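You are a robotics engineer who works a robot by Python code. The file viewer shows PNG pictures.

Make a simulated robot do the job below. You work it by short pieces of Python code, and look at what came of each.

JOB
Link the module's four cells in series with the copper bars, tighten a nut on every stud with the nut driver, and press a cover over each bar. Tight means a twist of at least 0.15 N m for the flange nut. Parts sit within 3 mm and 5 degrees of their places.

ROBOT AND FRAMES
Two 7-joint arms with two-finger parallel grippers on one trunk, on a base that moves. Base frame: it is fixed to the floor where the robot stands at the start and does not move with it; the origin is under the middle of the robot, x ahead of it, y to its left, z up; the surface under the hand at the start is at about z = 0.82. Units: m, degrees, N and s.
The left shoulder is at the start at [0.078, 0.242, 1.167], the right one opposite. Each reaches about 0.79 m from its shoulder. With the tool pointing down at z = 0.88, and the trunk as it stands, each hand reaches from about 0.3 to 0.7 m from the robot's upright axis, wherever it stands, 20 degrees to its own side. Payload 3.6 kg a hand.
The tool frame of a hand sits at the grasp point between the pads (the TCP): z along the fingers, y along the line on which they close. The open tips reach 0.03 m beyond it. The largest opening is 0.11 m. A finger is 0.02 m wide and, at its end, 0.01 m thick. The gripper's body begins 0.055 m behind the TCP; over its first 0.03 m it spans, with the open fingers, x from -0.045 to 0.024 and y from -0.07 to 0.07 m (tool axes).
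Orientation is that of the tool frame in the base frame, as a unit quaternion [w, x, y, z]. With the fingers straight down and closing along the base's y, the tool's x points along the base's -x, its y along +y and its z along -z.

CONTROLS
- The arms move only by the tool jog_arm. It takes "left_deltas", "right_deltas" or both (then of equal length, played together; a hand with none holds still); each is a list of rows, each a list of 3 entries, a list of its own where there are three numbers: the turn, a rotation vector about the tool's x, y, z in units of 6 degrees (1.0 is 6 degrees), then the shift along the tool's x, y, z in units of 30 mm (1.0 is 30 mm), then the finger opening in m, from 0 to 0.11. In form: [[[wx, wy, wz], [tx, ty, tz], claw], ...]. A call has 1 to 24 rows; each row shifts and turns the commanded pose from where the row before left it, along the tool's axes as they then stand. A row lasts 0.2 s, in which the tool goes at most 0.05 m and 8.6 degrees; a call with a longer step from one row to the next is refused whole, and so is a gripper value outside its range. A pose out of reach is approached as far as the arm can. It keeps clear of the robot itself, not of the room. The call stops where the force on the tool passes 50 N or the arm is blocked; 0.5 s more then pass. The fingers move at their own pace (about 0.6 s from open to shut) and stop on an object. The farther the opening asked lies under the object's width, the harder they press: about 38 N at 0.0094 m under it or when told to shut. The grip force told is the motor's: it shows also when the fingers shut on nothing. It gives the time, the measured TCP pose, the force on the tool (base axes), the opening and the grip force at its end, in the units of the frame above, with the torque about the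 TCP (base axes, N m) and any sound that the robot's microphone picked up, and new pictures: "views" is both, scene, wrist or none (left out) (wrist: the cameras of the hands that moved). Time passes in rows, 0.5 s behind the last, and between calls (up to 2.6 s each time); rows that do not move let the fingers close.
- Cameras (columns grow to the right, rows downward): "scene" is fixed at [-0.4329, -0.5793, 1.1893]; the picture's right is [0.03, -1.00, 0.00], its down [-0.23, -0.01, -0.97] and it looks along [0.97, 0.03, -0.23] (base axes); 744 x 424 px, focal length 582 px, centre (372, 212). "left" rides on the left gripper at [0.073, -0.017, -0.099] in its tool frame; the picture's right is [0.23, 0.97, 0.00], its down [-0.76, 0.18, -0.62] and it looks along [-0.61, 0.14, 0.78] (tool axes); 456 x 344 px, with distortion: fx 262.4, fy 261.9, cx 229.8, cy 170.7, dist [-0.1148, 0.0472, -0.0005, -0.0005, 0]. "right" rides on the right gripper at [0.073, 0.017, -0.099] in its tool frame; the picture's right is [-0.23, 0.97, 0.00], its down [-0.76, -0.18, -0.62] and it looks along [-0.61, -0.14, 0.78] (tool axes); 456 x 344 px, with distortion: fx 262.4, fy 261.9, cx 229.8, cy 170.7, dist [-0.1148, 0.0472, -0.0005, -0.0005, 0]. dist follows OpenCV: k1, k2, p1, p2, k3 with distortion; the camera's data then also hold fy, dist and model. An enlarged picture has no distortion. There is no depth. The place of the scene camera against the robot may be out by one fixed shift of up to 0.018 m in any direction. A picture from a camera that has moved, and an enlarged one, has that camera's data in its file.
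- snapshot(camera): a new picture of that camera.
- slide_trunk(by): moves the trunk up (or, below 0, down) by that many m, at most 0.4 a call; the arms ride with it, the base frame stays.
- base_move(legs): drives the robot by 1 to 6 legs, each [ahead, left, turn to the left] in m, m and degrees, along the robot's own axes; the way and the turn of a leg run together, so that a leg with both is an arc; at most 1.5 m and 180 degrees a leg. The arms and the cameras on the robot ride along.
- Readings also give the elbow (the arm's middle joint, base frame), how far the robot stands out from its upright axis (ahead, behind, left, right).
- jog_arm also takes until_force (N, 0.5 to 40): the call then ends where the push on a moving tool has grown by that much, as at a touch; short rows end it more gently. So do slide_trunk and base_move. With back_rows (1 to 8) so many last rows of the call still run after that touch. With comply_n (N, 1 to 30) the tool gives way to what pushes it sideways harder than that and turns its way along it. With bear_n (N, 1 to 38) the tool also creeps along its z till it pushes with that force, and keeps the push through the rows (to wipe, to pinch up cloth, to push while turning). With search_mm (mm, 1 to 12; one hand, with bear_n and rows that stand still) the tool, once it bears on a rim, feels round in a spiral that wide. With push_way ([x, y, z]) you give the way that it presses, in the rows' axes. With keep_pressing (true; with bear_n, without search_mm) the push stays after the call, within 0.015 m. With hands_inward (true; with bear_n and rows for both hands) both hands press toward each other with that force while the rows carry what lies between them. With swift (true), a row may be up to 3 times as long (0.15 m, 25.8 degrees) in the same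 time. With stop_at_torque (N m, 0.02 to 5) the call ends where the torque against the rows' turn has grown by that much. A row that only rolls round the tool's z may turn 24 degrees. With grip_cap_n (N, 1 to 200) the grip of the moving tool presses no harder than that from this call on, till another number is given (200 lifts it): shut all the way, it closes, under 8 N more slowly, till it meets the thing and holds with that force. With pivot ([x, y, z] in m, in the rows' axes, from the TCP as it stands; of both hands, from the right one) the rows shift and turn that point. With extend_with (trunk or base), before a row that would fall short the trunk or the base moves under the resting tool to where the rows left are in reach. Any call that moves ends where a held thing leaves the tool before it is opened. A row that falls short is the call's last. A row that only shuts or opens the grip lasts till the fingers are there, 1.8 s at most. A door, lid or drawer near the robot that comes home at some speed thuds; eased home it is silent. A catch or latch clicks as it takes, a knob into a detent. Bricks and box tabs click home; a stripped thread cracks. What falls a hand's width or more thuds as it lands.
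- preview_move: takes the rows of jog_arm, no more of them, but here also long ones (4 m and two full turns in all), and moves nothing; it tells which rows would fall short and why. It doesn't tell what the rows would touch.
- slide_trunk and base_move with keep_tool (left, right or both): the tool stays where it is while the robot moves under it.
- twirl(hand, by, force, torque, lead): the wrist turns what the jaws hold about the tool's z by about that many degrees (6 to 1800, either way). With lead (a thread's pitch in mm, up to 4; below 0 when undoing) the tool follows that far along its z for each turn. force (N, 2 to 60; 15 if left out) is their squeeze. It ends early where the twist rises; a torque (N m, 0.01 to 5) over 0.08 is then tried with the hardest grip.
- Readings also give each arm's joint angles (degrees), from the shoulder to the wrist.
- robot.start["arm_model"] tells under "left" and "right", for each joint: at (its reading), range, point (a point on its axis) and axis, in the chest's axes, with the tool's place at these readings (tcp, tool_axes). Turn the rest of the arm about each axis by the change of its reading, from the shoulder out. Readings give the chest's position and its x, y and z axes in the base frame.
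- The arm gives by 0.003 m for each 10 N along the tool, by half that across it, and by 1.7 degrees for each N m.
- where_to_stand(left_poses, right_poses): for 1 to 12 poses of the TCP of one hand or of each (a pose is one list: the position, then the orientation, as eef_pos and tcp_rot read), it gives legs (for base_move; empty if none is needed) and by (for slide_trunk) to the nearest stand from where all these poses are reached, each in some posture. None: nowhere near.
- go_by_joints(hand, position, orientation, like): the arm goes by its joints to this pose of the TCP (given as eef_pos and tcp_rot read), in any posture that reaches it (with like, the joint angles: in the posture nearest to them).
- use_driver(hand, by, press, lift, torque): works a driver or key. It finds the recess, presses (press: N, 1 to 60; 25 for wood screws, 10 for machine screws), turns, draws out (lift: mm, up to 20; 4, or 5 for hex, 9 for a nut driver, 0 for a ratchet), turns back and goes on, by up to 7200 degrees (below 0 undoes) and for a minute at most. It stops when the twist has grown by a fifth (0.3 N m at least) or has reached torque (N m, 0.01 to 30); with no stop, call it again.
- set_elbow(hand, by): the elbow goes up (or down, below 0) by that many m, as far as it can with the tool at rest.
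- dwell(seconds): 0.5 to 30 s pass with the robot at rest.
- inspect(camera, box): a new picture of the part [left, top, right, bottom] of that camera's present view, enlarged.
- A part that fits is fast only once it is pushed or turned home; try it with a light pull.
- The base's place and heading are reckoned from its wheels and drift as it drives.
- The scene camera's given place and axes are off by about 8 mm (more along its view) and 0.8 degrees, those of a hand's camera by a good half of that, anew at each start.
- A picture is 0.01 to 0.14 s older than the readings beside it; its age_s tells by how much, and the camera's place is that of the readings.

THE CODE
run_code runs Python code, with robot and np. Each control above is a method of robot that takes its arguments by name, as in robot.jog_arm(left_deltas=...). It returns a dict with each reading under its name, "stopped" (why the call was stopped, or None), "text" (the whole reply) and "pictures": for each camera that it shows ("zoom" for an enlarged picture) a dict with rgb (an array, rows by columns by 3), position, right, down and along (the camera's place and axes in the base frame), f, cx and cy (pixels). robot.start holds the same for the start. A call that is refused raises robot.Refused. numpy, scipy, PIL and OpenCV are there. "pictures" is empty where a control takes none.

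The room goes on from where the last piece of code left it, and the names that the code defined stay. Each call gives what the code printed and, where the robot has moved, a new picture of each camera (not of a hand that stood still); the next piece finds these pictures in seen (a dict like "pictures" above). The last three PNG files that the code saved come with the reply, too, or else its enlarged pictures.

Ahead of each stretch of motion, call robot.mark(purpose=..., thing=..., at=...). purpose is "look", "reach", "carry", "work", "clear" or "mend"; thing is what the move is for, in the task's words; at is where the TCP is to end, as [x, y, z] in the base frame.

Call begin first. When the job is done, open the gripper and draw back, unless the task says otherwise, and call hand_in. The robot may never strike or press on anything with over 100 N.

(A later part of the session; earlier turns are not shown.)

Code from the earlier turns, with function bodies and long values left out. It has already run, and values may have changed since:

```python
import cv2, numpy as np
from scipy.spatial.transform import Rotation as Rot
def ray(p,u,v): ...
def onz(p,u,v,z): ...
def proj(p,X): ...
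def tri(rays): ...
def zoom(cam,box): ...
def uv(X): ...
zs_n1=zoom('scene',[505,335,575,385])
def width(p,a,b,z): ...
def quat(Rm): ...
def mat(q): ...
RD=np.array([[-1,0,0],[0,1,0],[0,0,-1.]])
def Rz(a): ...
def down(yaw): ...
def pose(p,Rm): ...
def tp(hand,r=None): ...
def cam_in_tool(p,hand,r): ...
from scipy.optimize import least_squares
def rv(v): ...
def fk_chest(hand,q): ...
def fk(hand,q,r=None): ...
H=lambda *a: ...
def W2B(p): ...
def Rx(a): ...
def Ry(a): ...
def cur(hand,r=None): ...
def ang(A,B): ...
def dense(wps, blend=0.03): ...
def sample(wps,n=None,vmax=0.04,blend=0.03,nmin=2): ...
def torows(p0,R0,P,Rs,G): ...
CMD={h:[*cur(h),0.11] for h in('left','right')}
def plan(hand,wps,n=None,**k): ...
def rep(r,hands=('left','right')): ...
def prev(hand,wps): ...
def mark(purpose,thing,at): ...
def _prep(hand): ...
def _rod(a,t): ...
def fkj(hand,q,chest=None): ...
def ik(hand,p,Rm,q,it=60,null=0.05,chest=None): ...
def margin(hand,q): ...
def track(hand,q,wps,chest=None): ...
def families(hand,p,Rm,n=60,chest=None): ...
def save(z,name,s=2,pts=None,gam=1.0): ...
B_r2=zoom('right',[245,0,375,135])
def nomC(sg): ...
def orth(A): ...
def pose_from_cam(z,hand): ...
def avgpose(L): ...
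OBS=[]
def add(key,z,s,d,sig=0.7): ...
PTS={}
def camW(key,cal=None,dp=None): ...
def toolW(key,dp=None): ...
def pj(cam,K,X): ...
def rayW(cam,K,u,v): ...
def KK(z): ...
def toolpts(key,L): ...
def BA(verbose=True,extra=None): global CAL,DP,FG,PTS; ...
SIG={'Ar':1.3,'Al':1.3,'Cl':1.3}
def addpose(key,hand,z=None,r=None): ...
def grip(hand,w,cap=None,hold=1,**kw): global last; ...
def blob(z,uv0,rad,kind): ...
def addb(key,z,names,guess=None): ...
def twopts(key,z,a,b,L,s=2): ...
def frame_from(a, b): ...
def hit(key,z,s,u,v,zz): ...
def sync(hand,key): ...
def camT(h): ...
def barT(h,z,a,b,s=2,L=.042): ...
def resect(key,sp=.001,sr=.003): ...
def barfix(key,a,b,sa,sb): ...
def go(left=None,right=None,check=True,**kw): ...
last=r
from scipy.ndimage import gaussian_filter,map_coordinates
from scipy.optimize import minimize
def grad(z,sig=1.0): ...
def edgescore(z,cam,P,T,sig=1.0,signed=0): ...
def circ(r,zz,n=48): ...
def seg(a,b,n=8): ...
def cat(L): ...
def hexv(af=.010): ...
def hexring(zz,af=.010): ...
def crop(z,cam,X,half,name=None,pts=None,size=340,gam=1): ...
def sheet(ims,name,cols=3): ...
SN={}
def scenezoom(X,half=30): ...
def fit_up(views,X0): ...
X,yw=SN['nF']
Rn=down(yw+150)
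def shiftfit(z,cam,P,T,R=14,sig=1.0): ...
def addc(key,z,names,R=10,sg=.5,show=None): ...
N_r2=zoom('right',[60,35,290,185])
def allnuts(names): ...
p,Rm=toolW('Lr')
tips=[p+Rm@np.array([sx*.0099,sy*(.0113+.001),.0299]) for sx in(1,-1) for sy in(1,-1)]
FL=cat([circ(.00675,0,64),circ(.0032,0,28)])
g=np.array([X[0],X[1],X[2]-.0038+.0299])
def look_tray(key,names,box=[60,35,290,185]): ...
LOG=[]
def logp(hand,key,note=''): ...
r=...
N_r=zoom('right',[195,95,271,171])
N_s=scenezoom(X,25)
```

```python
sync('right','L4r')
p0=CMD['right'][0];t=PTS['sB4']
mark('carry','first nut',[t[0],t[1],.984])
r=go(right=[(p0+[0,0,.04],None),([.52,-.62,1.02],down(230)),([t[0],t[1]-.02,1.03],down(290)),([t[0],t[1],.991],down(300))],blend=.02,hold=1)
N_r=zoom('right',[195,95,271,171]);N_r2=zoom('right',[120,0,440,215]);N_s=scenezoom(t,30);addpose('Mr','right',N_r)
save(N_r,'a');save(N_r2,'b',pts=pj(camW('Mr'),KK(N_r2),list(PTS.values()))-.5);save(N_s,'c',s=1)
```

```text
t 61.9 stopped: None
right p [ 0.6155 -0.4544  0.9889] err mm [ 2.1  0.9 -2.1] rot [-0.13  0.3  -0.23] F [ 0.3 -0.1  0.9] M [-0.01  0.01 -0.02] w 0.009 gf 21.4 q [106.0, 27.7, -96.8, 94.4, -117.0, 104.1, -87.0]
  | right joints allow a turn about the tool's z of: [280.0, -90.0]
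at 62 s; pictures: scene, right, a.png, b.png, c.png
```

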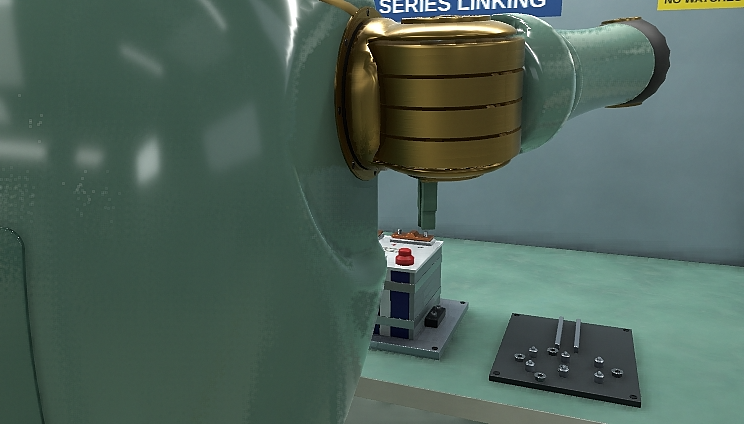

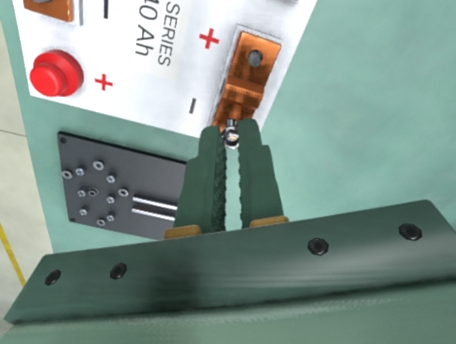

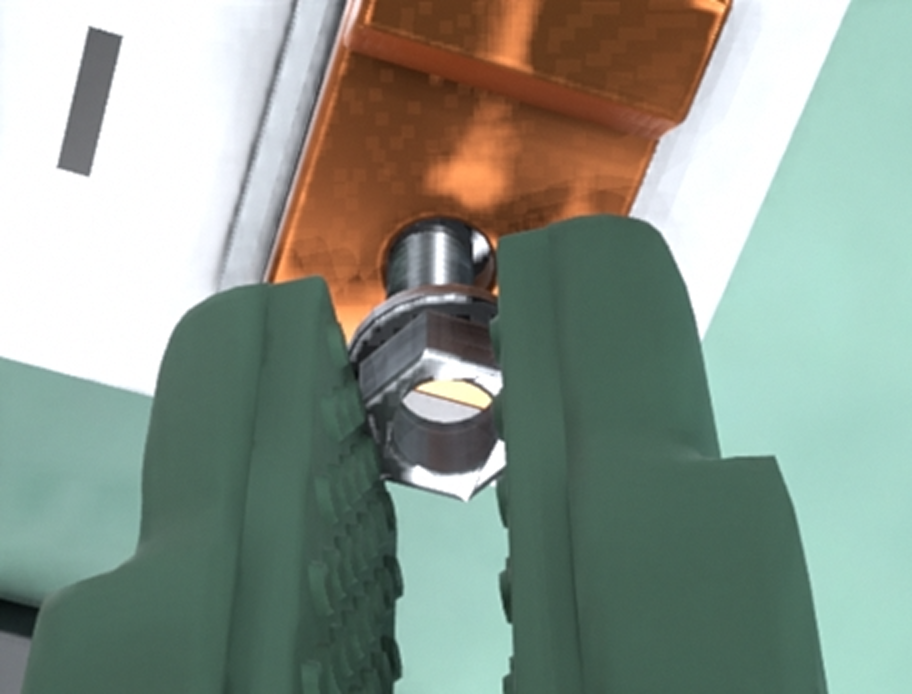

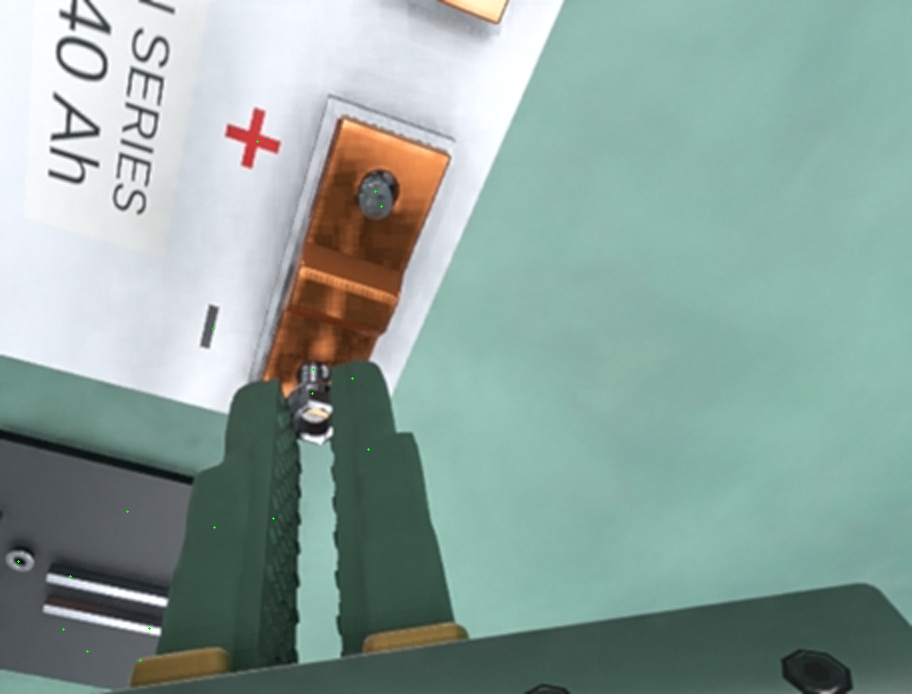

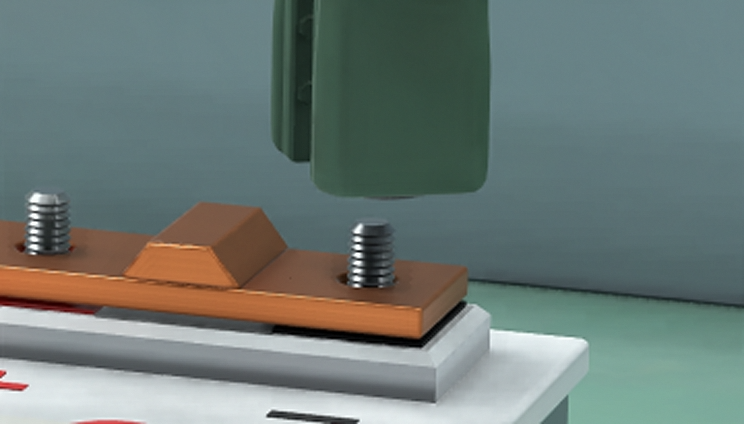

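```python
def rawpx(hand,key,X):
    cam=camW(key);c=(np.atleast_2d(X)-cam[0])@cam[1]
    K=np.array([[262.4,0,229.8],[0,261.9,170.7],[0,0,1.]])
    return cv2.projectPoints(c,np.zeros(3),np.zeros(3),K,np.array([-0.1148,0.0472,-0.0005,-0.0005,0]))[0][:,0],c
def zoomat(hand,key,X,half=38):
    q,c=rawpx(hand,key,X);q=q[0]
    if c[0,2]<.03 or np.hypot(*c[0,:2])/c[0,2]>1.25 or not(8<q[0]<448 and 8<q[1]<240): return None
    x0=np.clip(q[0]-half,0,456-2*half);y0=np.clip(q[1]-half*.76,0,344-2*half*.76)
    return zoom(hand,[x0,y0,x0+2*half,y0+2*half*.76])
MARKS=['p1','p2','p3','p4','m1','m2','m3','m4']
def look_mod(hand,key,extra=(),sp=.001):
    z=zoom(hand,[195,95,271,171]);addpose(key,hand,z);SIG[key]=2
    OBS[:]=[o for o in OBS if o[0]!=key]
    Z={n:zoomat(hand,key,PTS[n]) for n in MARKS}
    for it in range(2):
        OBS[:]=[o for o in OBS if o[0]!=key];out=[]
        cam=camW(key)
        for n,zz in Z.items():
            if zz is None:continue
            X=PTS[n];ring=pj(cam,KK(zz),circ(.0068,0,40)[0]+X)
            if ring.min()<1 or ring[:,0].max()>zz['rgb'].shape[1]-1 or ring[:,1].max()>zz['rgb'].shape[0]-1:continue
            m=np.zeros(zz['rgb'].shape[:2],np.uint8);cv2.fillPoly(m,[ring.round().astype(np.int32)],1);m=m>0
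            im=zz['rgb'].astype(float)
            if ((im[...,1]-im[...,0]>14)&(im[...,1]-im[...,2]>4))[m].mean()>.01:continue
            f=im[...,0]-(im[...,1]+im[...,2])/2 if n[0]=='p' else -im.mean(2)
            lo,hi=np.percentile(f[m],40),np.percentile(f[m],96)
            if hi-lo<25:continue
            bw=((f>(lo+hi)/2)&m).astype(np.uint8);k,lab,st,ce=cv2.connectedComponentsWithStats(bw)
            j=1+np.argmax(st[1:,4]);yy,xx=np.nonzero(lab==j)
            # centroid on the top plane
            d=np.stack([(xx+.5-zz['cx'])/zz['f'],(yy+.5-zz['cy'])/zz['f'],np.ones(len(xx))],1)@cam[1].T
            k=(X[2]-cam[0][2])/d[:,2];Pw=cam[0]+d*k[:,None];w=k**3
            area=(k**2/np.abs(d[:,2])).sum()/zz['f']**2*1e6
            if not((24<area<46) if n[0]=='p' else (13<area<27)):out.append((n,'area',round(area)));continue
            c=(Pw*w[:,None]).sum(0)/w.sum();q=pj(cam,KK(zz),c)[0]
            OBS.append((key,KK(zz),n,q[0],q[1],zz['f']/1500*0.9));out.append((n,((c-X)[:2]*1000).round(2).tolist(),round(area)))
        if it==1 or len([o for o in OBS if o[0]==key])<2:print(out)
        for n,zz,s,u,v in extra:add(key,zz,s,{n:(u,v)},1)
        resect(key,sp=sp)
    logp(hand,key);return z
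N_r=look_mod('right','Mr')
def nutT(hand,z,zt,x0=0,yaw=0,name='a'):
    # held nut, flats on the pads: fit x,y (and depth, loosely) in the tool frame
    cam=camT(hand);Vx=hexv()@Rz(90+yaw).T
    top=cat([seg(Vx[i],Vx[i+1]) for i in range(6) if abs((Vx[i]+Vx[i+1])[1])<.009]+[circ(.0032,0,30)])
    a=np.radians(np.linspace(-45,45,14));fl=(np.stack([.00675*np.cos(a),.00675*np.sin(a),0*a+.005],1),np.stack([-np.sin(a),np.cos(a),0*a],1))
    P,T=cat([top,fl]);best=None
    for dx in np.arange(-2,2.1,.5):
        f=lambda x:-edgescore(z,cam,P+[x[0]*1e-3,x[1]*1e-3,zt],T,1.5)
        s=minimize(f,[x0*1e3+dx,0],method='Nelder-Mead',options=dict(initial_simplex=np.array([x0*1e3+dx,0])+np.array([[0,0],[.3,0],[0,.2]]),xatol=.01,fatol=1e-4))
        if best is None or s.fun<best.fun:best=s
    c=np.array([best.x[0]*1e-3,best.x[1]*1e-3,zt]);save(z,name,pts=pj(cam,KK(z),P+c)-.5);print('nut top in tool',(c*1000).round(2),round(-best.fun,2));return c
nt=nutT('right',N_r,.0269)
p,Rm=toolW('Mr');nb=p+Rm@(nt+[0,0,.006]);print('nut bottom - stud top',(nb-PTS['sB4'])*1000,'tilt',Rm[:,2])
print({n:PTS[n] for n in PTS if n[:2] in('sB','sF')})
```

```text
[('p1', 'area', 47), ('p3', 'area', 47), ('m4', [-1.01, 0.02], 27)]
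Mr resect [ 0.6149 -0.4552  0.9898] [ 1. -0. -0.] [-0.   -0.03  0.  ] rms 0.06 n 1
[('p1', 'area', 47), ('p3', 'area', 47), ('m4', [-0.01, 0.0], 27)]
Mr resect [ 0.6149 -0.4552  0.9898] [ 1. -0. -0.] [-0.   -0.03  0.  ] rms 0.06 n 1
true-cmd [ 1.52  0.12 -1.22] read-true [ 0.57  0.77 -0.88]
nut top in tool [-0.66 -0.29 26.9 ] 0.63
nut bottom - stud top [ 1.5331 -0.66    5.035 ] tilt [-0.002 -0.002 -1.   ]
{'sBL': array([ 0.6365, -0.5955,  0.8279]), 'sBR': array([ 0.6356, -0.7496,  0.8276]), 'sFL': array([ 0.4429, -0.5941,  0.8276]), 'sFR': array([ 0.4417, -0.7482,  0.8277]), 'sB1': array([ 0.6145, -0.3289,  0.9515]), 'sB2': array([ 0.6141, -0.3712,  0.9516]), 'sB3': array([ 0.614 , -0.4134,  0.9516]), 'sB4': array([ 0.6134, -0.4553,  0.9518]), 'sF+': array([ 0.5082, -0.3706,  0.9516]), 'sF-': array([ 0.508 , -0.4129,  0.9519])}
at 62 s; pictures: a.png
```

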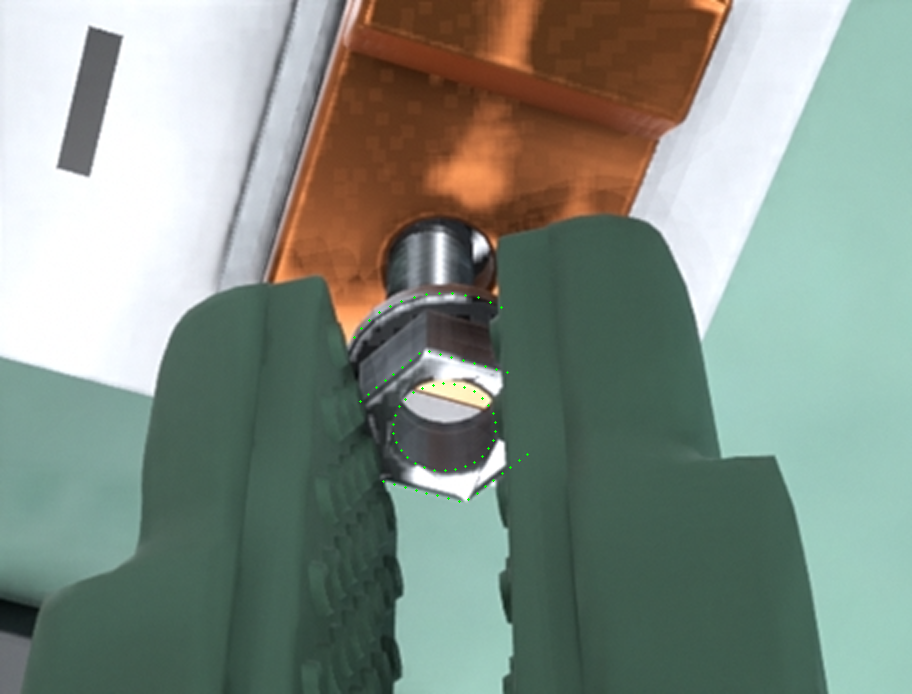

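```python
def look_mod(hand,key,extra=(),sp=.001):
    z=zoom(hand,[195,95,271,171]);addpose(key,hand,z);SIG[key]=2
    OBS[:]=[o for o in OBS if o[0]!=key]
    Z={n:zoomat(hand,key,PTS[n]) for n in MARKS}
    for it in range(2):
        OBS[:]=[o for o in OBS if o[0]!=key];out=[]
        cam=camW(key)
        for n,zz in Z.items():
            if zz is None:continue
            X=PTS[n];ring=pj(cam,KK(zz),circ(.0072,0,40)[0]+X)
            if ring.min()<1 or ring[:,0].max()>zz['rgb'].shape[1]-1 or ring[:,1].max()>zz['rgb'].shape[0]-1:continue
            m=np.zeros(zz['rgb'].shape[:2],np.uint8);cv2.fillPoly(m,[ring.round().astype(np.int32)],1);m=m>0
            im=zz['rgb'].astype(float)
            if ((im[...,1]-im[...,0]>14)&(im[...,1]-im[...,2]>4))[m].mean()>.02:continue
            f=im[...,0]-(im[...,1]+im[...,2])/2 if n[0]=='p' else -im.mean(2)
            lo,hi=np.percentile(f[m],40),np.percentile(f[m],94)
            if hi-lo<25:continue
            m2=cv2.dilate(m.astype(np.uint8),np.ones((15,15)))>0
            bw=((f>(lo+hi)/2)&m2).astype(np.uint8);k,lab,st,ce=cv2.connectedComponentsWithStats(bw)
            j=1+np.argmax(st[1:,4]);yy,xx=np.nonzero(lab==j)
            d=np.stack([(xx+.5-zz['cx'])/zz['f'],(yy+.5-zz['cy'])/zz['f'],np.ones(len(xx))],1)@cam[1].T
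            k=(X[2]-cam[0][2])/d[:,2];Pw=cam[0]+d*k[:,None];w=k**3
            area=(k**2/np.abs(d[:,2])).sum()/zz['f']**2*1e6
            if not((42<area<52) if n[0]=='p' else (24<area<30)):out.append((n,'area',round(area)));continue
            c=(Pw*w[:,None]).sum(0)/w.sum();q=pj(cam,KK(zz),c)[0]
            OBS.append((key,KK(zz),n,q[0],q[1],zz['f']/1500*1.0));out.append((n,((c-X)[:2]*1000).round(2).tolist(),round(area)))
        if it==1:print(out)
        for n,zz,s,u,v in extra:add(key,zz,s,{n:(u,v)},1)
        resect(key,sp=sp)
    logp(hand,key);return z
N_r=look_mod('right','Mr',extra=[('sB3',N_r2,2,376,204)])
def nutoff(key,nt,stud):
    p,Rm=toolW(key);nb=p+Rm@(nt+[0,0,.006]);d=nb-STUD[stud];print('nut bottom - stud top',(d*1000).round(2),'tilt deg',np.degrees(Rm[:2,2]).round(2));return d
# studs from the regular pattern
names=['B1','B2','B3','B4','F+','F-'];loc=np.array([[.053,.063],[.053,.021],[.053,-.021],[.053,-.063],[-.053,.021],[-.053,-.021]])
def pat(x): return (np.c_[loc*[x[3],x[4]],np.zeros(6)]@Rz(x[2]).T)[:,:2]+x[:2]
s=least_squares(lambda x:np.r_[(pat(x)-np.array([PTS['s'+n][:2] for n in names])).ravel(),(pat(x)-np.array([PTS[n][:2] for n in names])).ravel()],[.56,-.39,0,1,1]);print(s.x,np.abs(s.fun).max())
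STUD={n:np.r_[p,.9517] for n,p in zip(names,pat(s.x))};print(STUD)
d=nutoff('Mr',nt,'B4')
p,Rm=toolW('Mr');P=np.vstack([circ(.003,0,16)[0]+STUD['B4']+[0,0,-k] for k in(.001,.008)])
save(N_r,'a',pts=pj(camW('Mr'),KK(N_r),P)-.5)
```

```text
Mr resect [ 0.615  -0.4553  0.9896] [ 1.  -0.1 -0.1] [-0.01  0.02  0.04] rms 0.25 n 4
[('p1', [0.01, 0.05], 47), ('p3', [-0.03, 0.0], 47), ('m4', [0.02, -0.05], 27)]
Mr resect [ 0.615  -0.4553  0.9896] [ 1.  -0.1 -0.1] [-0.01  0.02  0.04] rms 0.25 n 4
true-cmd [ 1.59  0.03 -1.36] read-true [ 0.5   0.86 -0.74]
[ 0.5609 -0.392  -0.3208  1.0005  1.0039] 0.0002969275874412092
{'B1': array([ 0.6143, -0.329 ,  0.9517]), 'B2': array([ 0.6141, -0.3712,  0.9517]), 'B3': array([ 0.6138, -0.4134,  0.9517]), 'B4': array([ 0.6136, -0.4555,  0.9517]), 'F+': array([ 0.508 , -0.3706,  0.9517]), 'F-': array([ 0.5078, -0.4128,  0.9517])}
nut bottom - stud top [ 1.38 -0.55  5.04] tilt deg [-0.16 -0.12]
at 62 s; pictures: a.png
```

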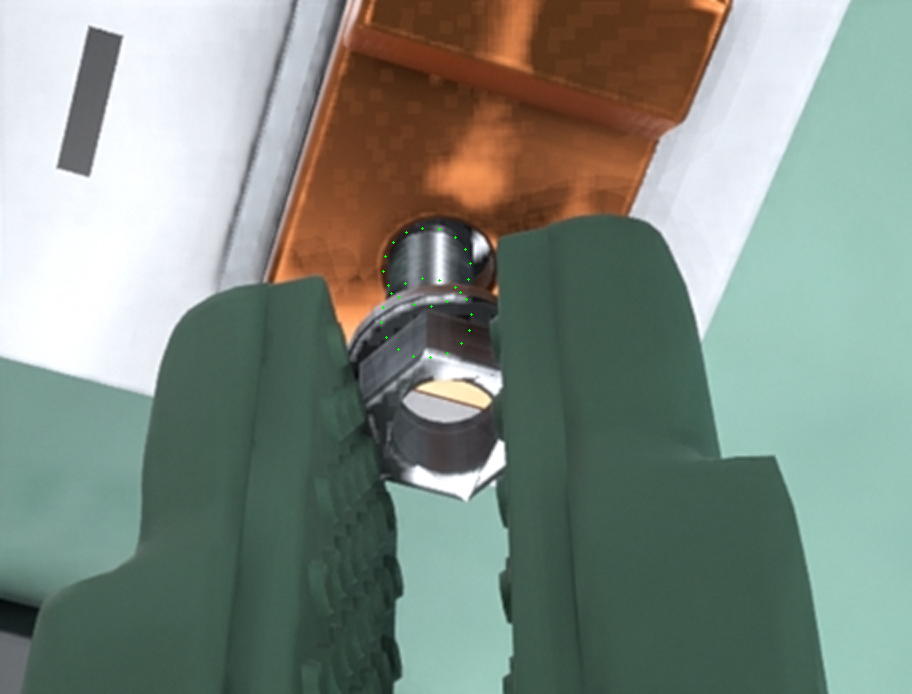

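```python
sync('right','Mr')
r=go(right=[(CMD['right'][0]-d+[0,0,.0008],down(300))],vmax=.003,hold=1)
N_r=look_mod('right','M2r');d=nutoff('M2r',nt,'B4')
N_s=scenezoom(STUD['B4'],30);save(N_s,'b',s=1);save(N_r,'a',pts=pj(camW('M2r'),KK(N_r),P)-.5)
```

```text
t 62.6 stopped: None
right p [ 0.6127 -0.4547  0.9841] err mm [-0.9  0.  -1.3] rot [-0.04 -0.11  0.18] F [-0.3  0.2  0.8] M [-0.02  0.    0.01] w 0.009 gf 21.2 q [105.5, 28.0, -96.8, 95.3, -117.4, 103.4, -86.4]
  | right joints allow a turn about the tool's z of: [280.0, -90.0]
M2r resect [ 0.6133 -0.4547  0.9854] [0.3 0.2 0.5] [-0.01  0.05  0.18] rms 0.24 n 3
[('p1', [0.0, 0.05], 47), ('p3', [0.01, -0.02], 47), ('m4', [-0.02, -0.02], 27)]
M2r resect [ 0.6133 -0.4547  0.9854] [0.3 0.2 0.5] [-0.01  0.05  0.18] rms 0.24 n 3
true-cmd [-0.27  0.01  0.01] read-true [-0.6  -0.   -1.31]
nut bottom - stud top [-0.17  0.05  0.81] tilt deg [ 0.01 -0.05]
at 63 s; pictures: scene, right, b.png, a.png
```

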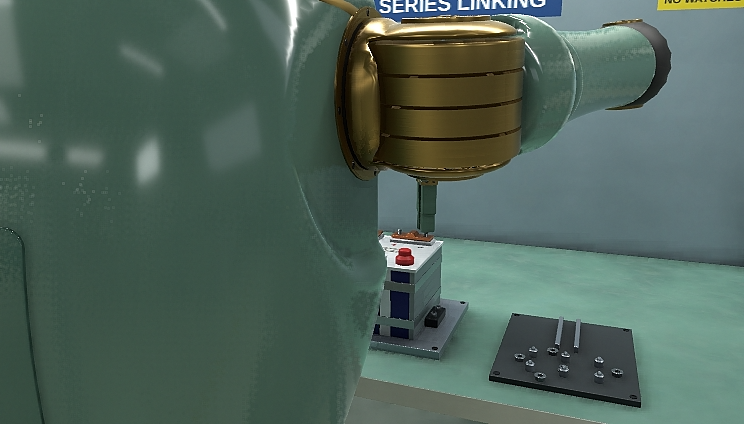

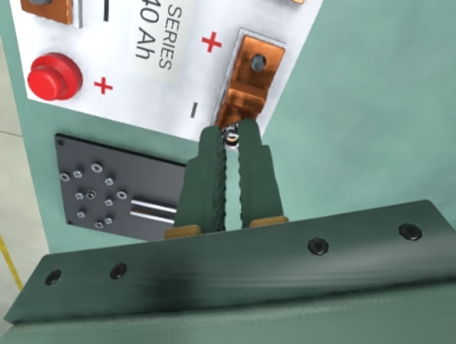

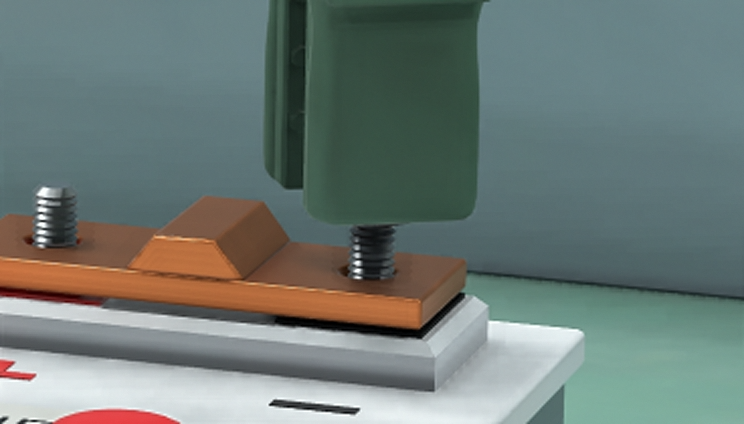

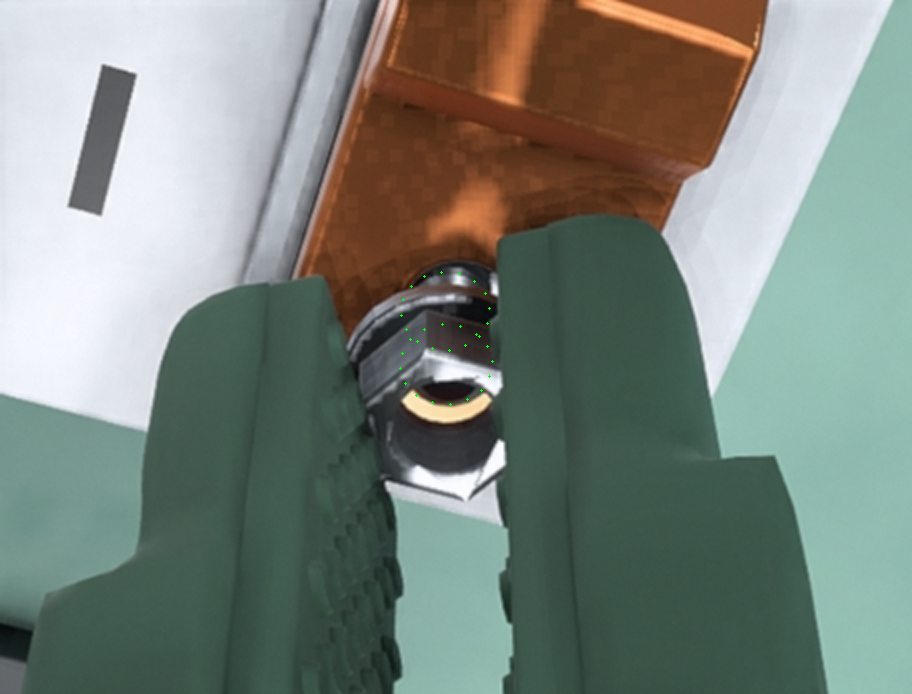

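```python
sync('right','M2r')
mark('work','first nut',CMD['right'][0]+[0,0,-.004])
r=go(right=[(CMD['right'][0]+[.0001,0,-.0045],None)],vmax=.001,until_force=3)
N_r=look_mod('right','M3r');d=nutoff('M3r',nt,'B4');nutT('right',N_r,.0269)
N_s=scenezoom(STUD['B4'],30);save(N_s,'b',s=1)
```

```text
t 64.3 stopped: stopped in row 6 (right hand): the force on the tool changed by as much as was asked; the commanded pose now lies on the row's line, as far along as the tool got
right p [ 0.6143 -0.4549  0.9821] err mm [ 0.8 -0.1  1.2] rot [ 0.08 -0.25 -0.07] F [ 1.7  0.8 -1. ] M [ 0.04 -0.07  0.  ] w 0.009 gf 21.5 q [105.2, 28.1, -96.8, 95.4, -117.6, 103.0, -86.2]
  | right joints allow a turn about the tool's z of: [280.0, -90.0]
  | stopped in row 6 (right hand): the force on the tool changed by as much as was asked; the commanded pose now lies on the row's line, as far along as the tool got
M3r resect [ 0.6135 -0.4548  0.9826] [-0.5  0.2  0.4] [-0.01  0.07  0.15] rms 0.22 n 3
[('p1', [0.01, 0.05], 47), ('p3', [0.01, -0.02], 47), ('m4', [-0.01, -0.02], 27)]
M3r resect [ 0.6135 -0.4548  0.9826] [-0.5  0.2  0.4] [-0.01  0.07  0.15] rms 0.22 n 3
true-cmd [-0.73  0.04  0.48] read-true [ 0.73 -0.04 -0.48]
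nut bottom - stud top [ 0.11  0.02 -2.02] tilt deg [0.15 0.02]
nut top in tool [-0.66 -0.01 26.9 ] 0.74
at 64 s; pictures: scene, a.png, b.png
```

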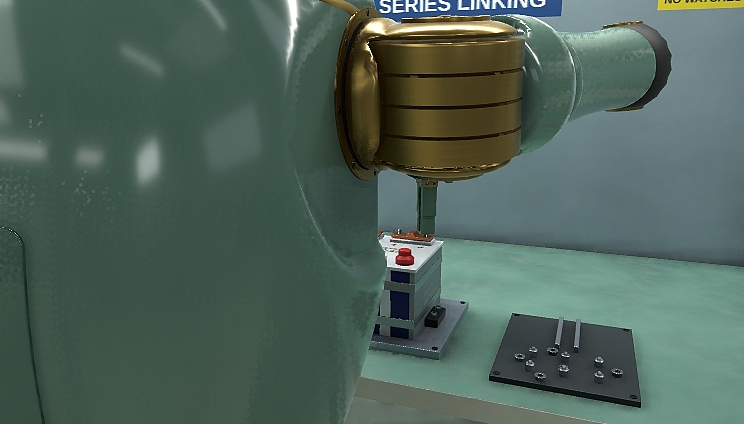

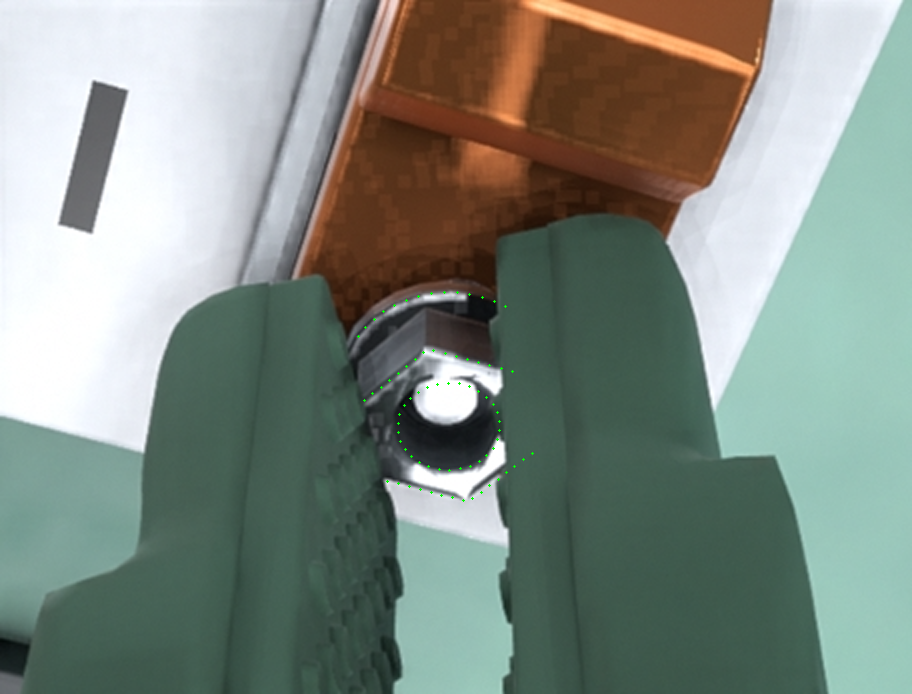

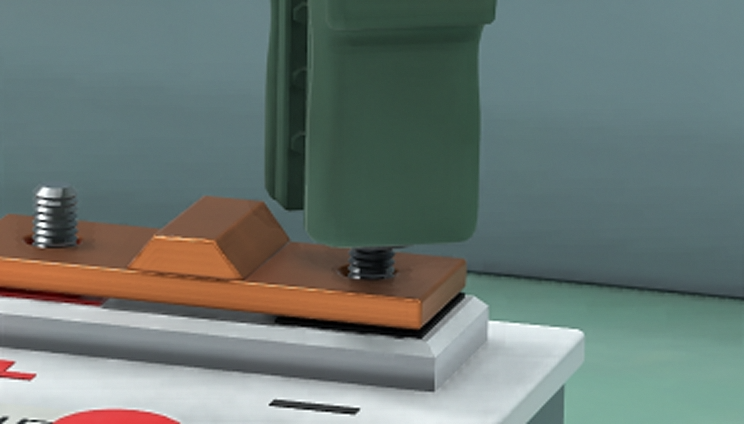

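```python
def stroke(hand,deg,piv,bear=2.5,tq=0.08,step=20):
    global last
    n=int(np.ceil(abs(deg)/step))+1;w=np.minimum(np.minimum(np.arange(1,n+1),np.arange(n,0,-1)),2.);w=w/w.sum()*deg
    rows=[[[0,0,float(a/6)],[0,0,0],0.0] for a in w]
    r=robot.jog_arm(**{hand+'_deltas':rows},pivot=[float(x) for x in piv],bear_n=bear,stop_at_torque=tq);last=r
    p,Rm=CMD[hand][:2];R2=Rm@Rz(deg);pv=np.array(piv)
    CMD[hand][0]=p+Rm@pv-R2@pv;CMD[hand][1]=R2;rep(r,[hand])
    CMD[hand][0][2]=cur(hand)[0][2]
    if r['stopped'] or ang(R2,cur(hand)[1])>1.5:CMD[hand][:2]=cur(hand)
    return r
sync('right','M3r')
r=stroke('right',240,[-.00066,-.0001,.03])
N_r=look_mod('right','M4r');d=nutoff('M4r',nt,'B4');nutT('right',N_r,.0269)
N_s=scenezoom(STUD['B4'],30);save(N_s,'b',s=1);N_l=zoom('left',[165,80,215,125]);save(N_l,'c')
```

```text
t 67.3 stopped: None
right p [ 0.6136 -0.4549  0.9817] err mm [ 0.3  1.1 -0.9] rot [-0.18  0.17 -0.45] F [1.  1.3 2. ] M [ 0.04 -0.04  0.01] w 0.009 gf 21.0 q [83.7, 25.4, -67.9, 95.1, -153.6, 134.9, 134.2]
  | right joints allow a turn about the tool's z of: [40.0, -330.0]
M4r resect [ 0.6134 -0.4556  0.9814] [0.2 0.1 0.1] [-0.24  0.08 -0.12] rms 0.54 n 8
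[('p1', [0.02, -0.06], 47), ('p2', [0.02, -0.05], 47), ('p3', [-0.01, -0.1], 48), ('p4', [0.07, -0.03], 47), ('m1', [-0.05, 0.03], 27), ('m2', [0.03, 0.03], 27), ('m3', [-0.04, 0.22], 27), ('m4', [-0.06, 0.05], 27)]
M4r resect [ 0.6134 -0.4556  0.9814] [0.2 0.1 0.1] [-0.24  0.07 -0.12] rms 0.53 n 8
true-cmd [ 0.02  0.35 -0.27] read-true [0.24 0.75 0.27]
nut bottom - stud top [ 0.37  0.16 -3.17] tilt deg [-0.01 -0.32]
nut top in tool [-0.56 -0.27 26.9 ] 0.67
at 67 s; pictures: scene, right, a.png, b.png, c.png
```

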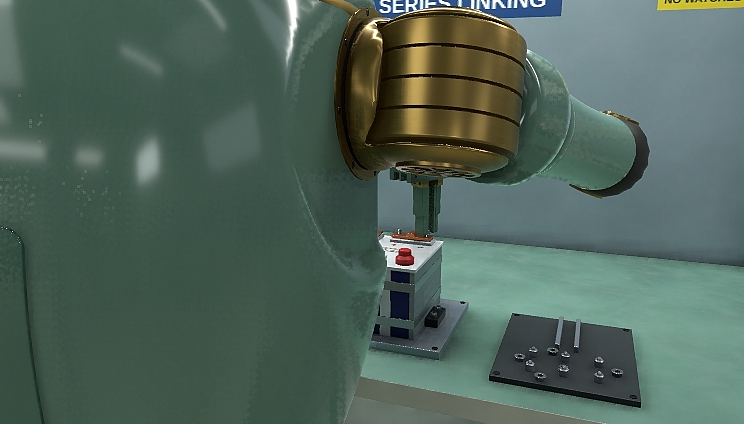

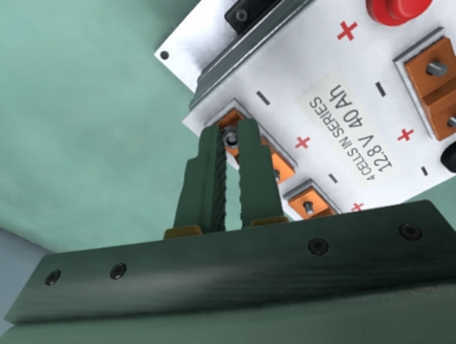

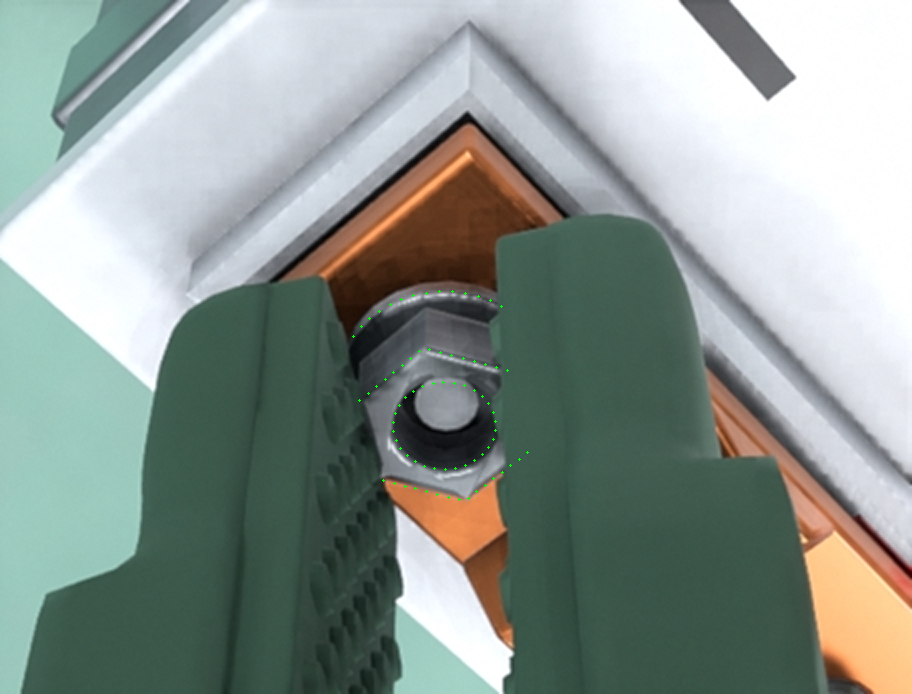

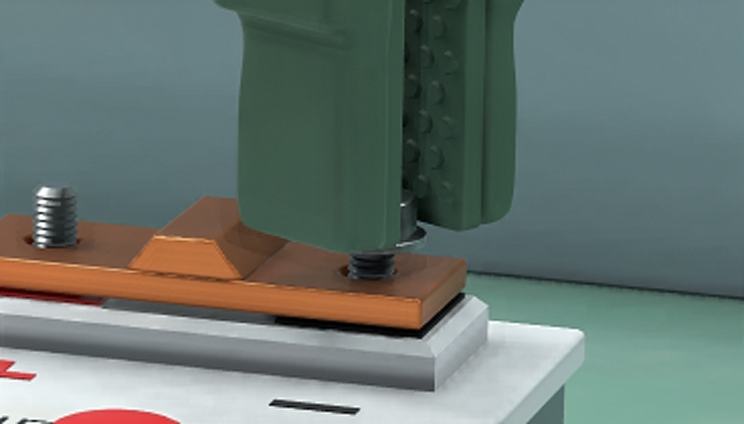

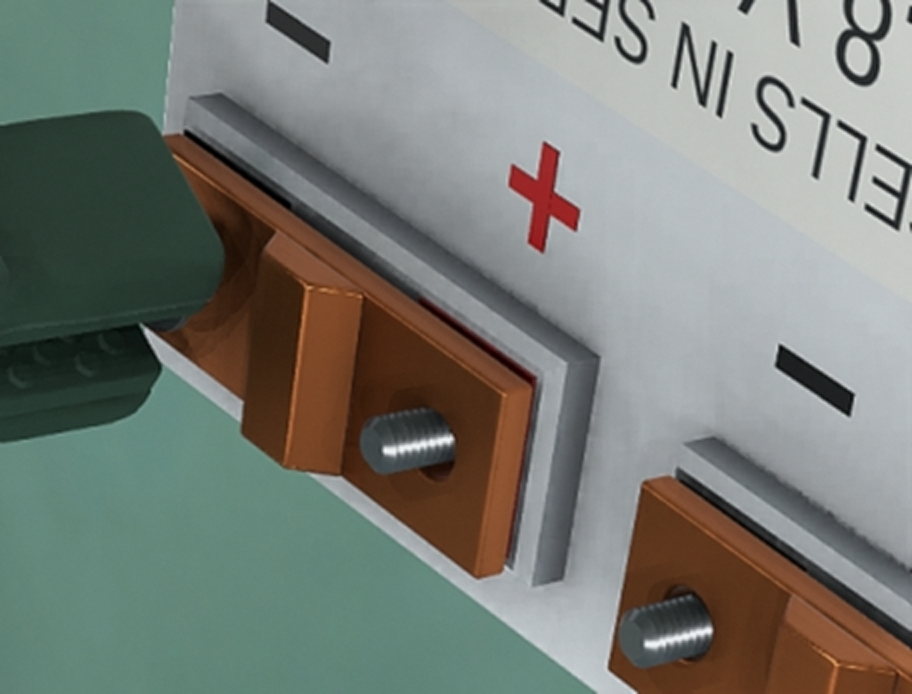

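```python
r=robot.twirl(hand='right',by=360,force=12,torque=0.06,lead=1.0);last=r
CMD['right']=[*cur('right'),r['right_grip_width']];rep(r,['right']);print(Rot.from_matrix(CMD['right'][1]@RD.T).as_euler('zyx',degrees=True))
N_r=look_mod('right','M5r');save(N_r,'a')
N_s=scenezoom(STUD['B4'],30);save(N_s,'b',s=1);N_l=zoom('left',[155,75,205,120]);save(N_l,'c')
```

```text
t 90.5 stopped: None
right p [ 0.614  -0.4545  0.9813] err mm [0. 0. 0.] rot [0. 0. 0.] F [-0.5 -0.4 -0.2] M [ 0.02  0.01 -0.02] w 0.0167 gf 0.0 q [90.9, 27.4, -78.0, 95.1, -139.4, 122.5, 143.5]
  | fingers rolled: 360.0
  | strokes: 3
[59.8644 -0.1454 -0.1771]
M5r resect [ 0.6138 -0.4552  0.9811] [-0.  -0.2 -0.1] [-0.14  0.05  0.  ] rms 0.51 n 8
[('p1', [0.01, -0.04], 47), ('p2', [0.02, -0.05], 47), ('p3', [-0.01, -0.1], 48), ('p4', [0.08, -0.02], 47), ('m1', [-0.04, -0.0], 27), ('m2', [0.03, 0.06], 27), ('m3', [-0.05, 0.21], 27), ('m4', [-0.04, 0.03], 27)]
M5r resect [ 0.6138 -0.4552  0.9811] [-0.  -0.2 -0.1] [-0.14  0.05  0.  ] rms 0.51 n 8
true-cmd [-0.27 -0.69 -0.25] read-true [0.27 0.69 0.25]
at 90 s; pictures: scene, right, a.png, b.png, c.png
```

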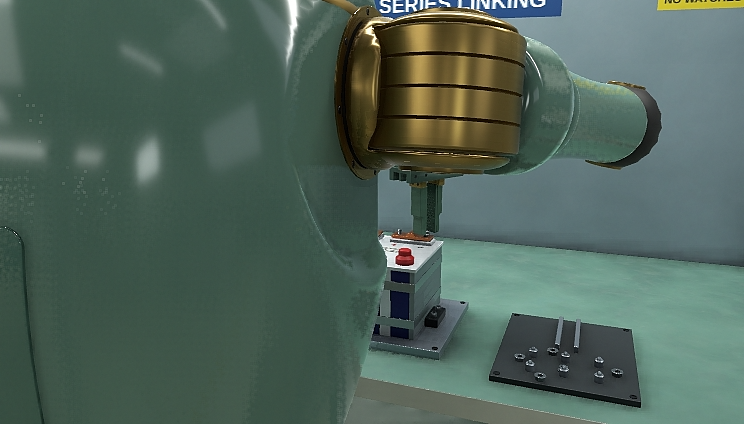

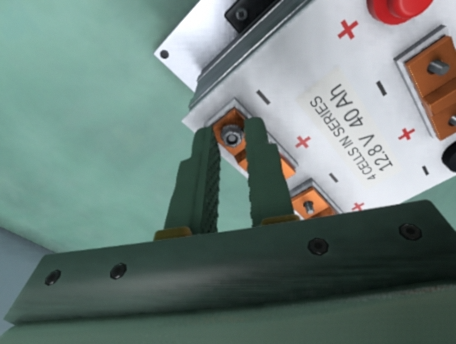

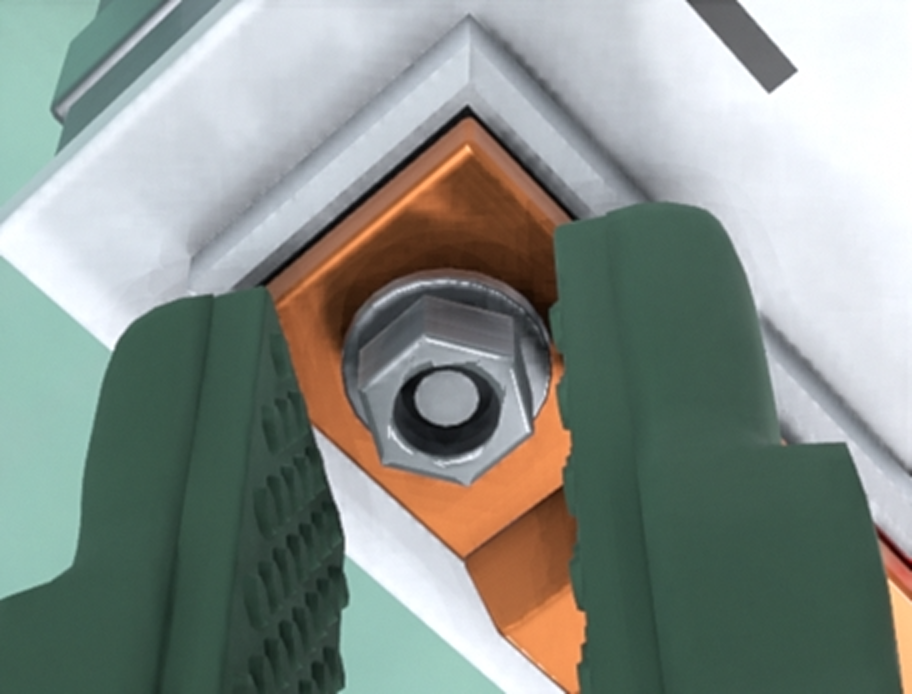

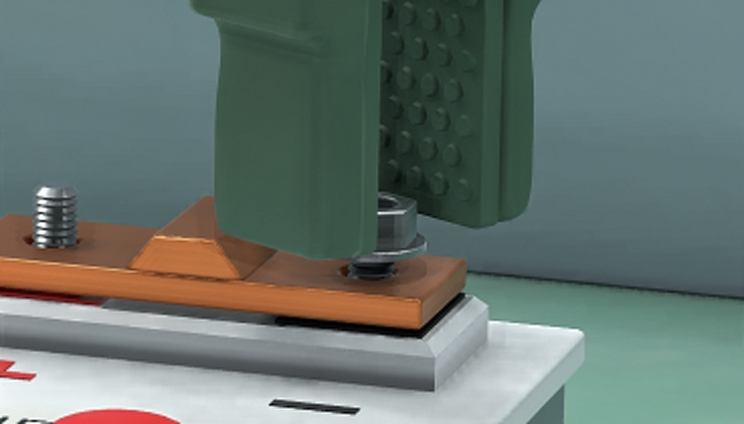

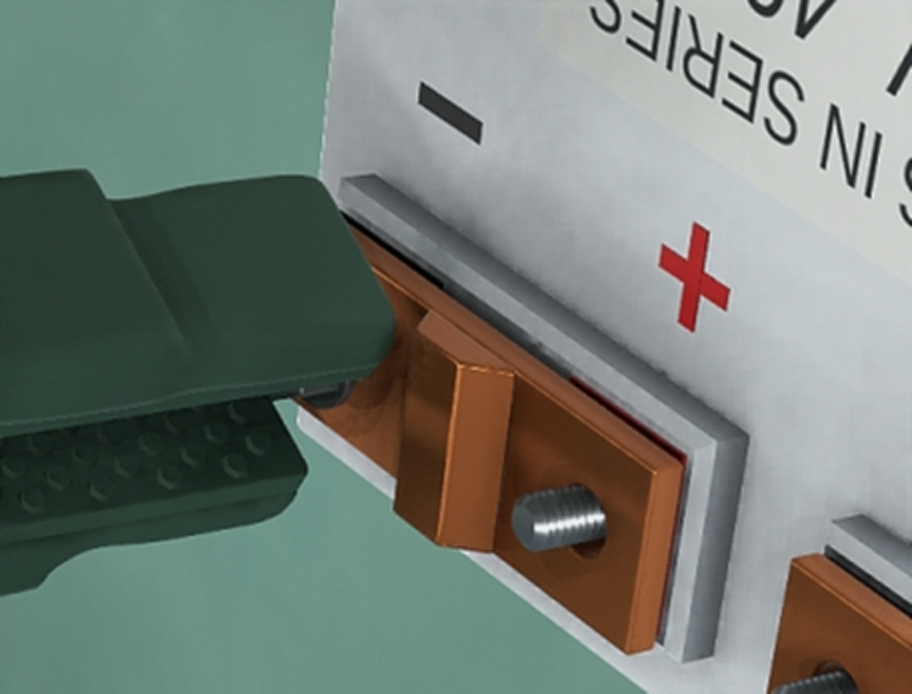

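```python
sync('right','M5r')
X,yw=SN['nE'];Rn=down(yw+150);g=np.array([X[0]+.0025,X[1],X[2]-.0038+.0299])
p0=CMD['right'][0]
mark('reach','second nut',g)
r=go(right=[(p0+[0,0,.045],None),([.50,-.61,1.02],down(150),.017),(g+[0,0,.07],Rn),(g+[0,0,.014],Rn)],blend=0.02,hold=1)
z=look_tray('Nr',['nA','nB','nC','nD','nE'],box=[90,15,340,205]);logp('right','Nr')
save(z,'a',pts=pj(camW('Nr'),KK(z),allnuts(['nA','nB','nC','nD','nE']))-.5)
N_s=scenezoom(X,30);save(N_s,'b',s=1);N_s2=scenezoom(STUD['B4'],30);save(N_s2,'c',s=1)
```

```text
t 95.2 stopped: None
right p [ 0.481  -0.6705  0.8704] err mm [ 1.1  0.3 -3.4] rot [ 0.26 -0.19  0.39] F [ 1.2  0.2 -0.1] M [-0.01 -0.01  0.  ] w 0.0167 gf 0.1 q [86.3, 74.2, -97.4, 125.4, -131.6, 90.2, 27.5]
  | right joints allow a turn about the tool's z of: [150.0, -210.0]
Nr [('nA', [9.2, -6.6], np.float64(0.34)), ('nB', [-2.1, 0.6], np.float64(1.04)), ('nC', [-1.8, 0.5], np.float64(1.22)), ('nE', [-1.8, 2.0], np.float64(0.87))]
Nr resect [ 0.4806 -0.6714  0.8721] [ 0.1 -0.5 -0. ] [ 0.02  0.13 -0.08] rms 8.8 n 4
true-cmd [ 0.72 -0.59 -1.71] read-true [ 0.4   0.87 -1.72]
at 95 s; pictures: scene, right, a.png, b.png, c.png
```

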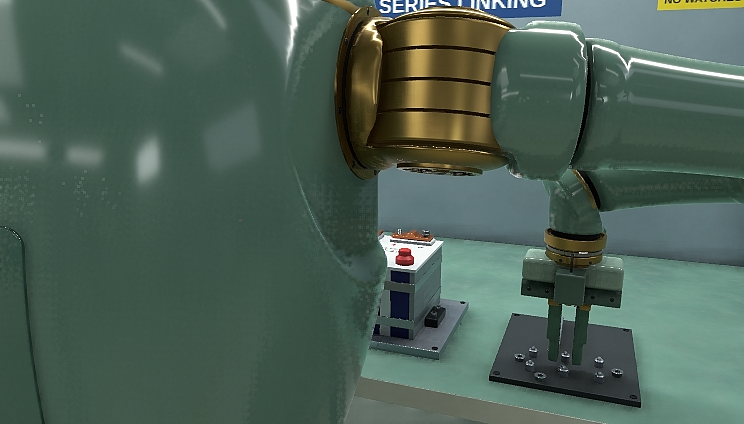

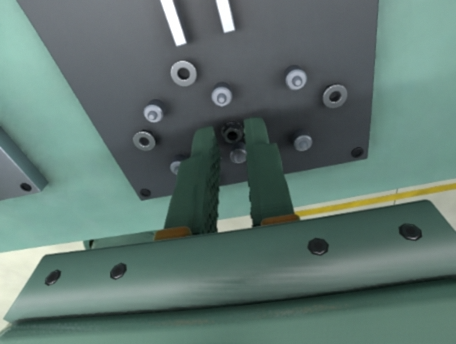

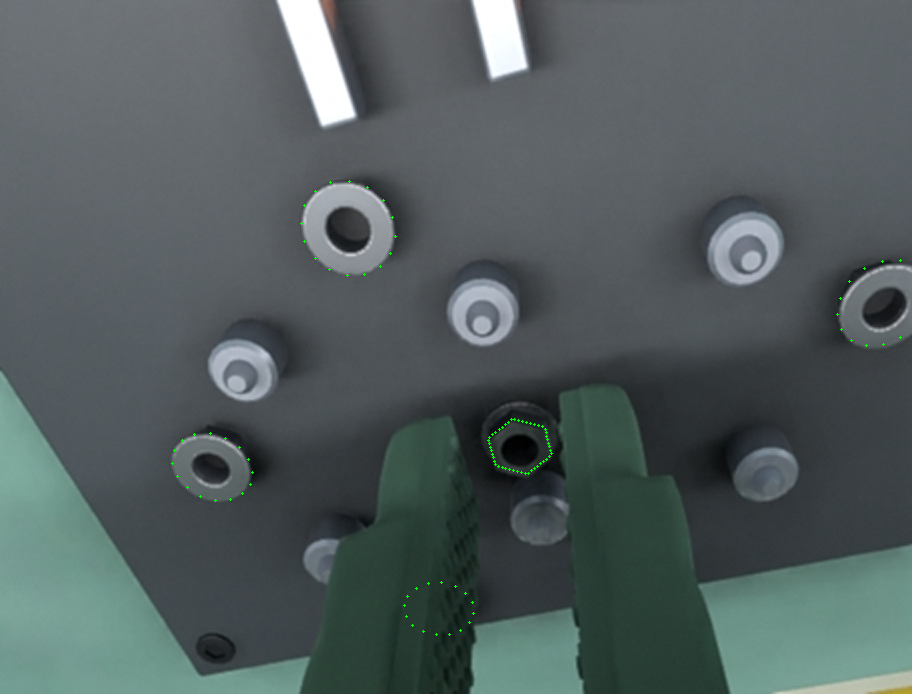

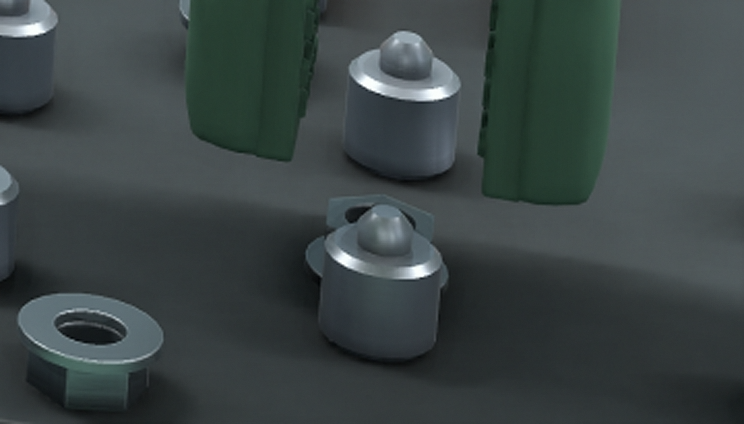

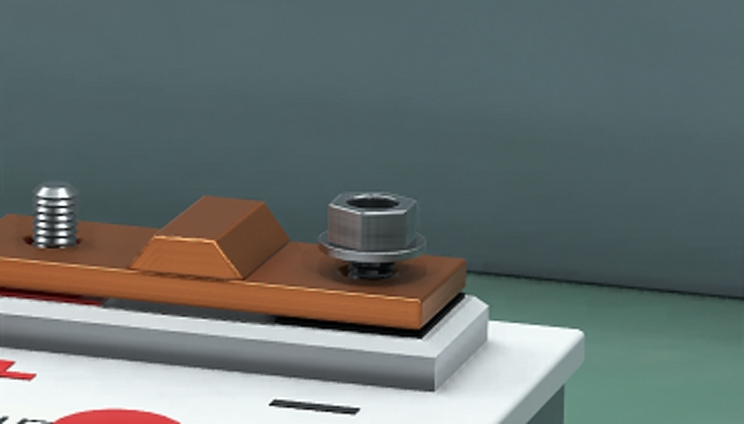

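```python
OBS[:]=[o for o in OBS if not(o[0]=='Nr' and o[2]=='nA')];resect('Nr')
views=[('Nr',z,['pin1','pin2','pin3']),('Lr',N_r2,[]),('scene',zs_n1,['pin1','pin2','pin4']),('Br',B_r2,['pin1','pin2','pin3','pin5'])]
res=[]
for rr in np.arange(.0008,.0062,.0001):
    for dz in np.arange(-.0065,.0011,.0002):
        m=circ(rr,dz,32);res.append((np.mean([edgescore(zz,camW(k),m[0]+PTS[n],m[1]) for k,zz,ns in views for n in ns]),rr,dz))
res=np.array(res)
for lo,hi in((.0008,.0018),(.0019,.003),(.0035,.0049),(.005,.0062)):
    s=res[(res[:,1]>=lo)&(res[:,1]<=hi)];print(s[np.argmax(s[:,0])]*[1,1000,1000])
```

```text
Nr resect [ 0.4805 -0.6715  0.8715] [-0.1 -0.6 -0.7] [ 0.04 -0.04  0.15] rms 0.71 n 3
[0.9581 1.4    0.1   ]
[ 0.8251  2.6    -3.3   ]
[ 0.9225  4.8    -3.3   ]
[ 1.0539  5.4    -4.1   ]
at 95 s; pictures: none, as the robot has not moved
```

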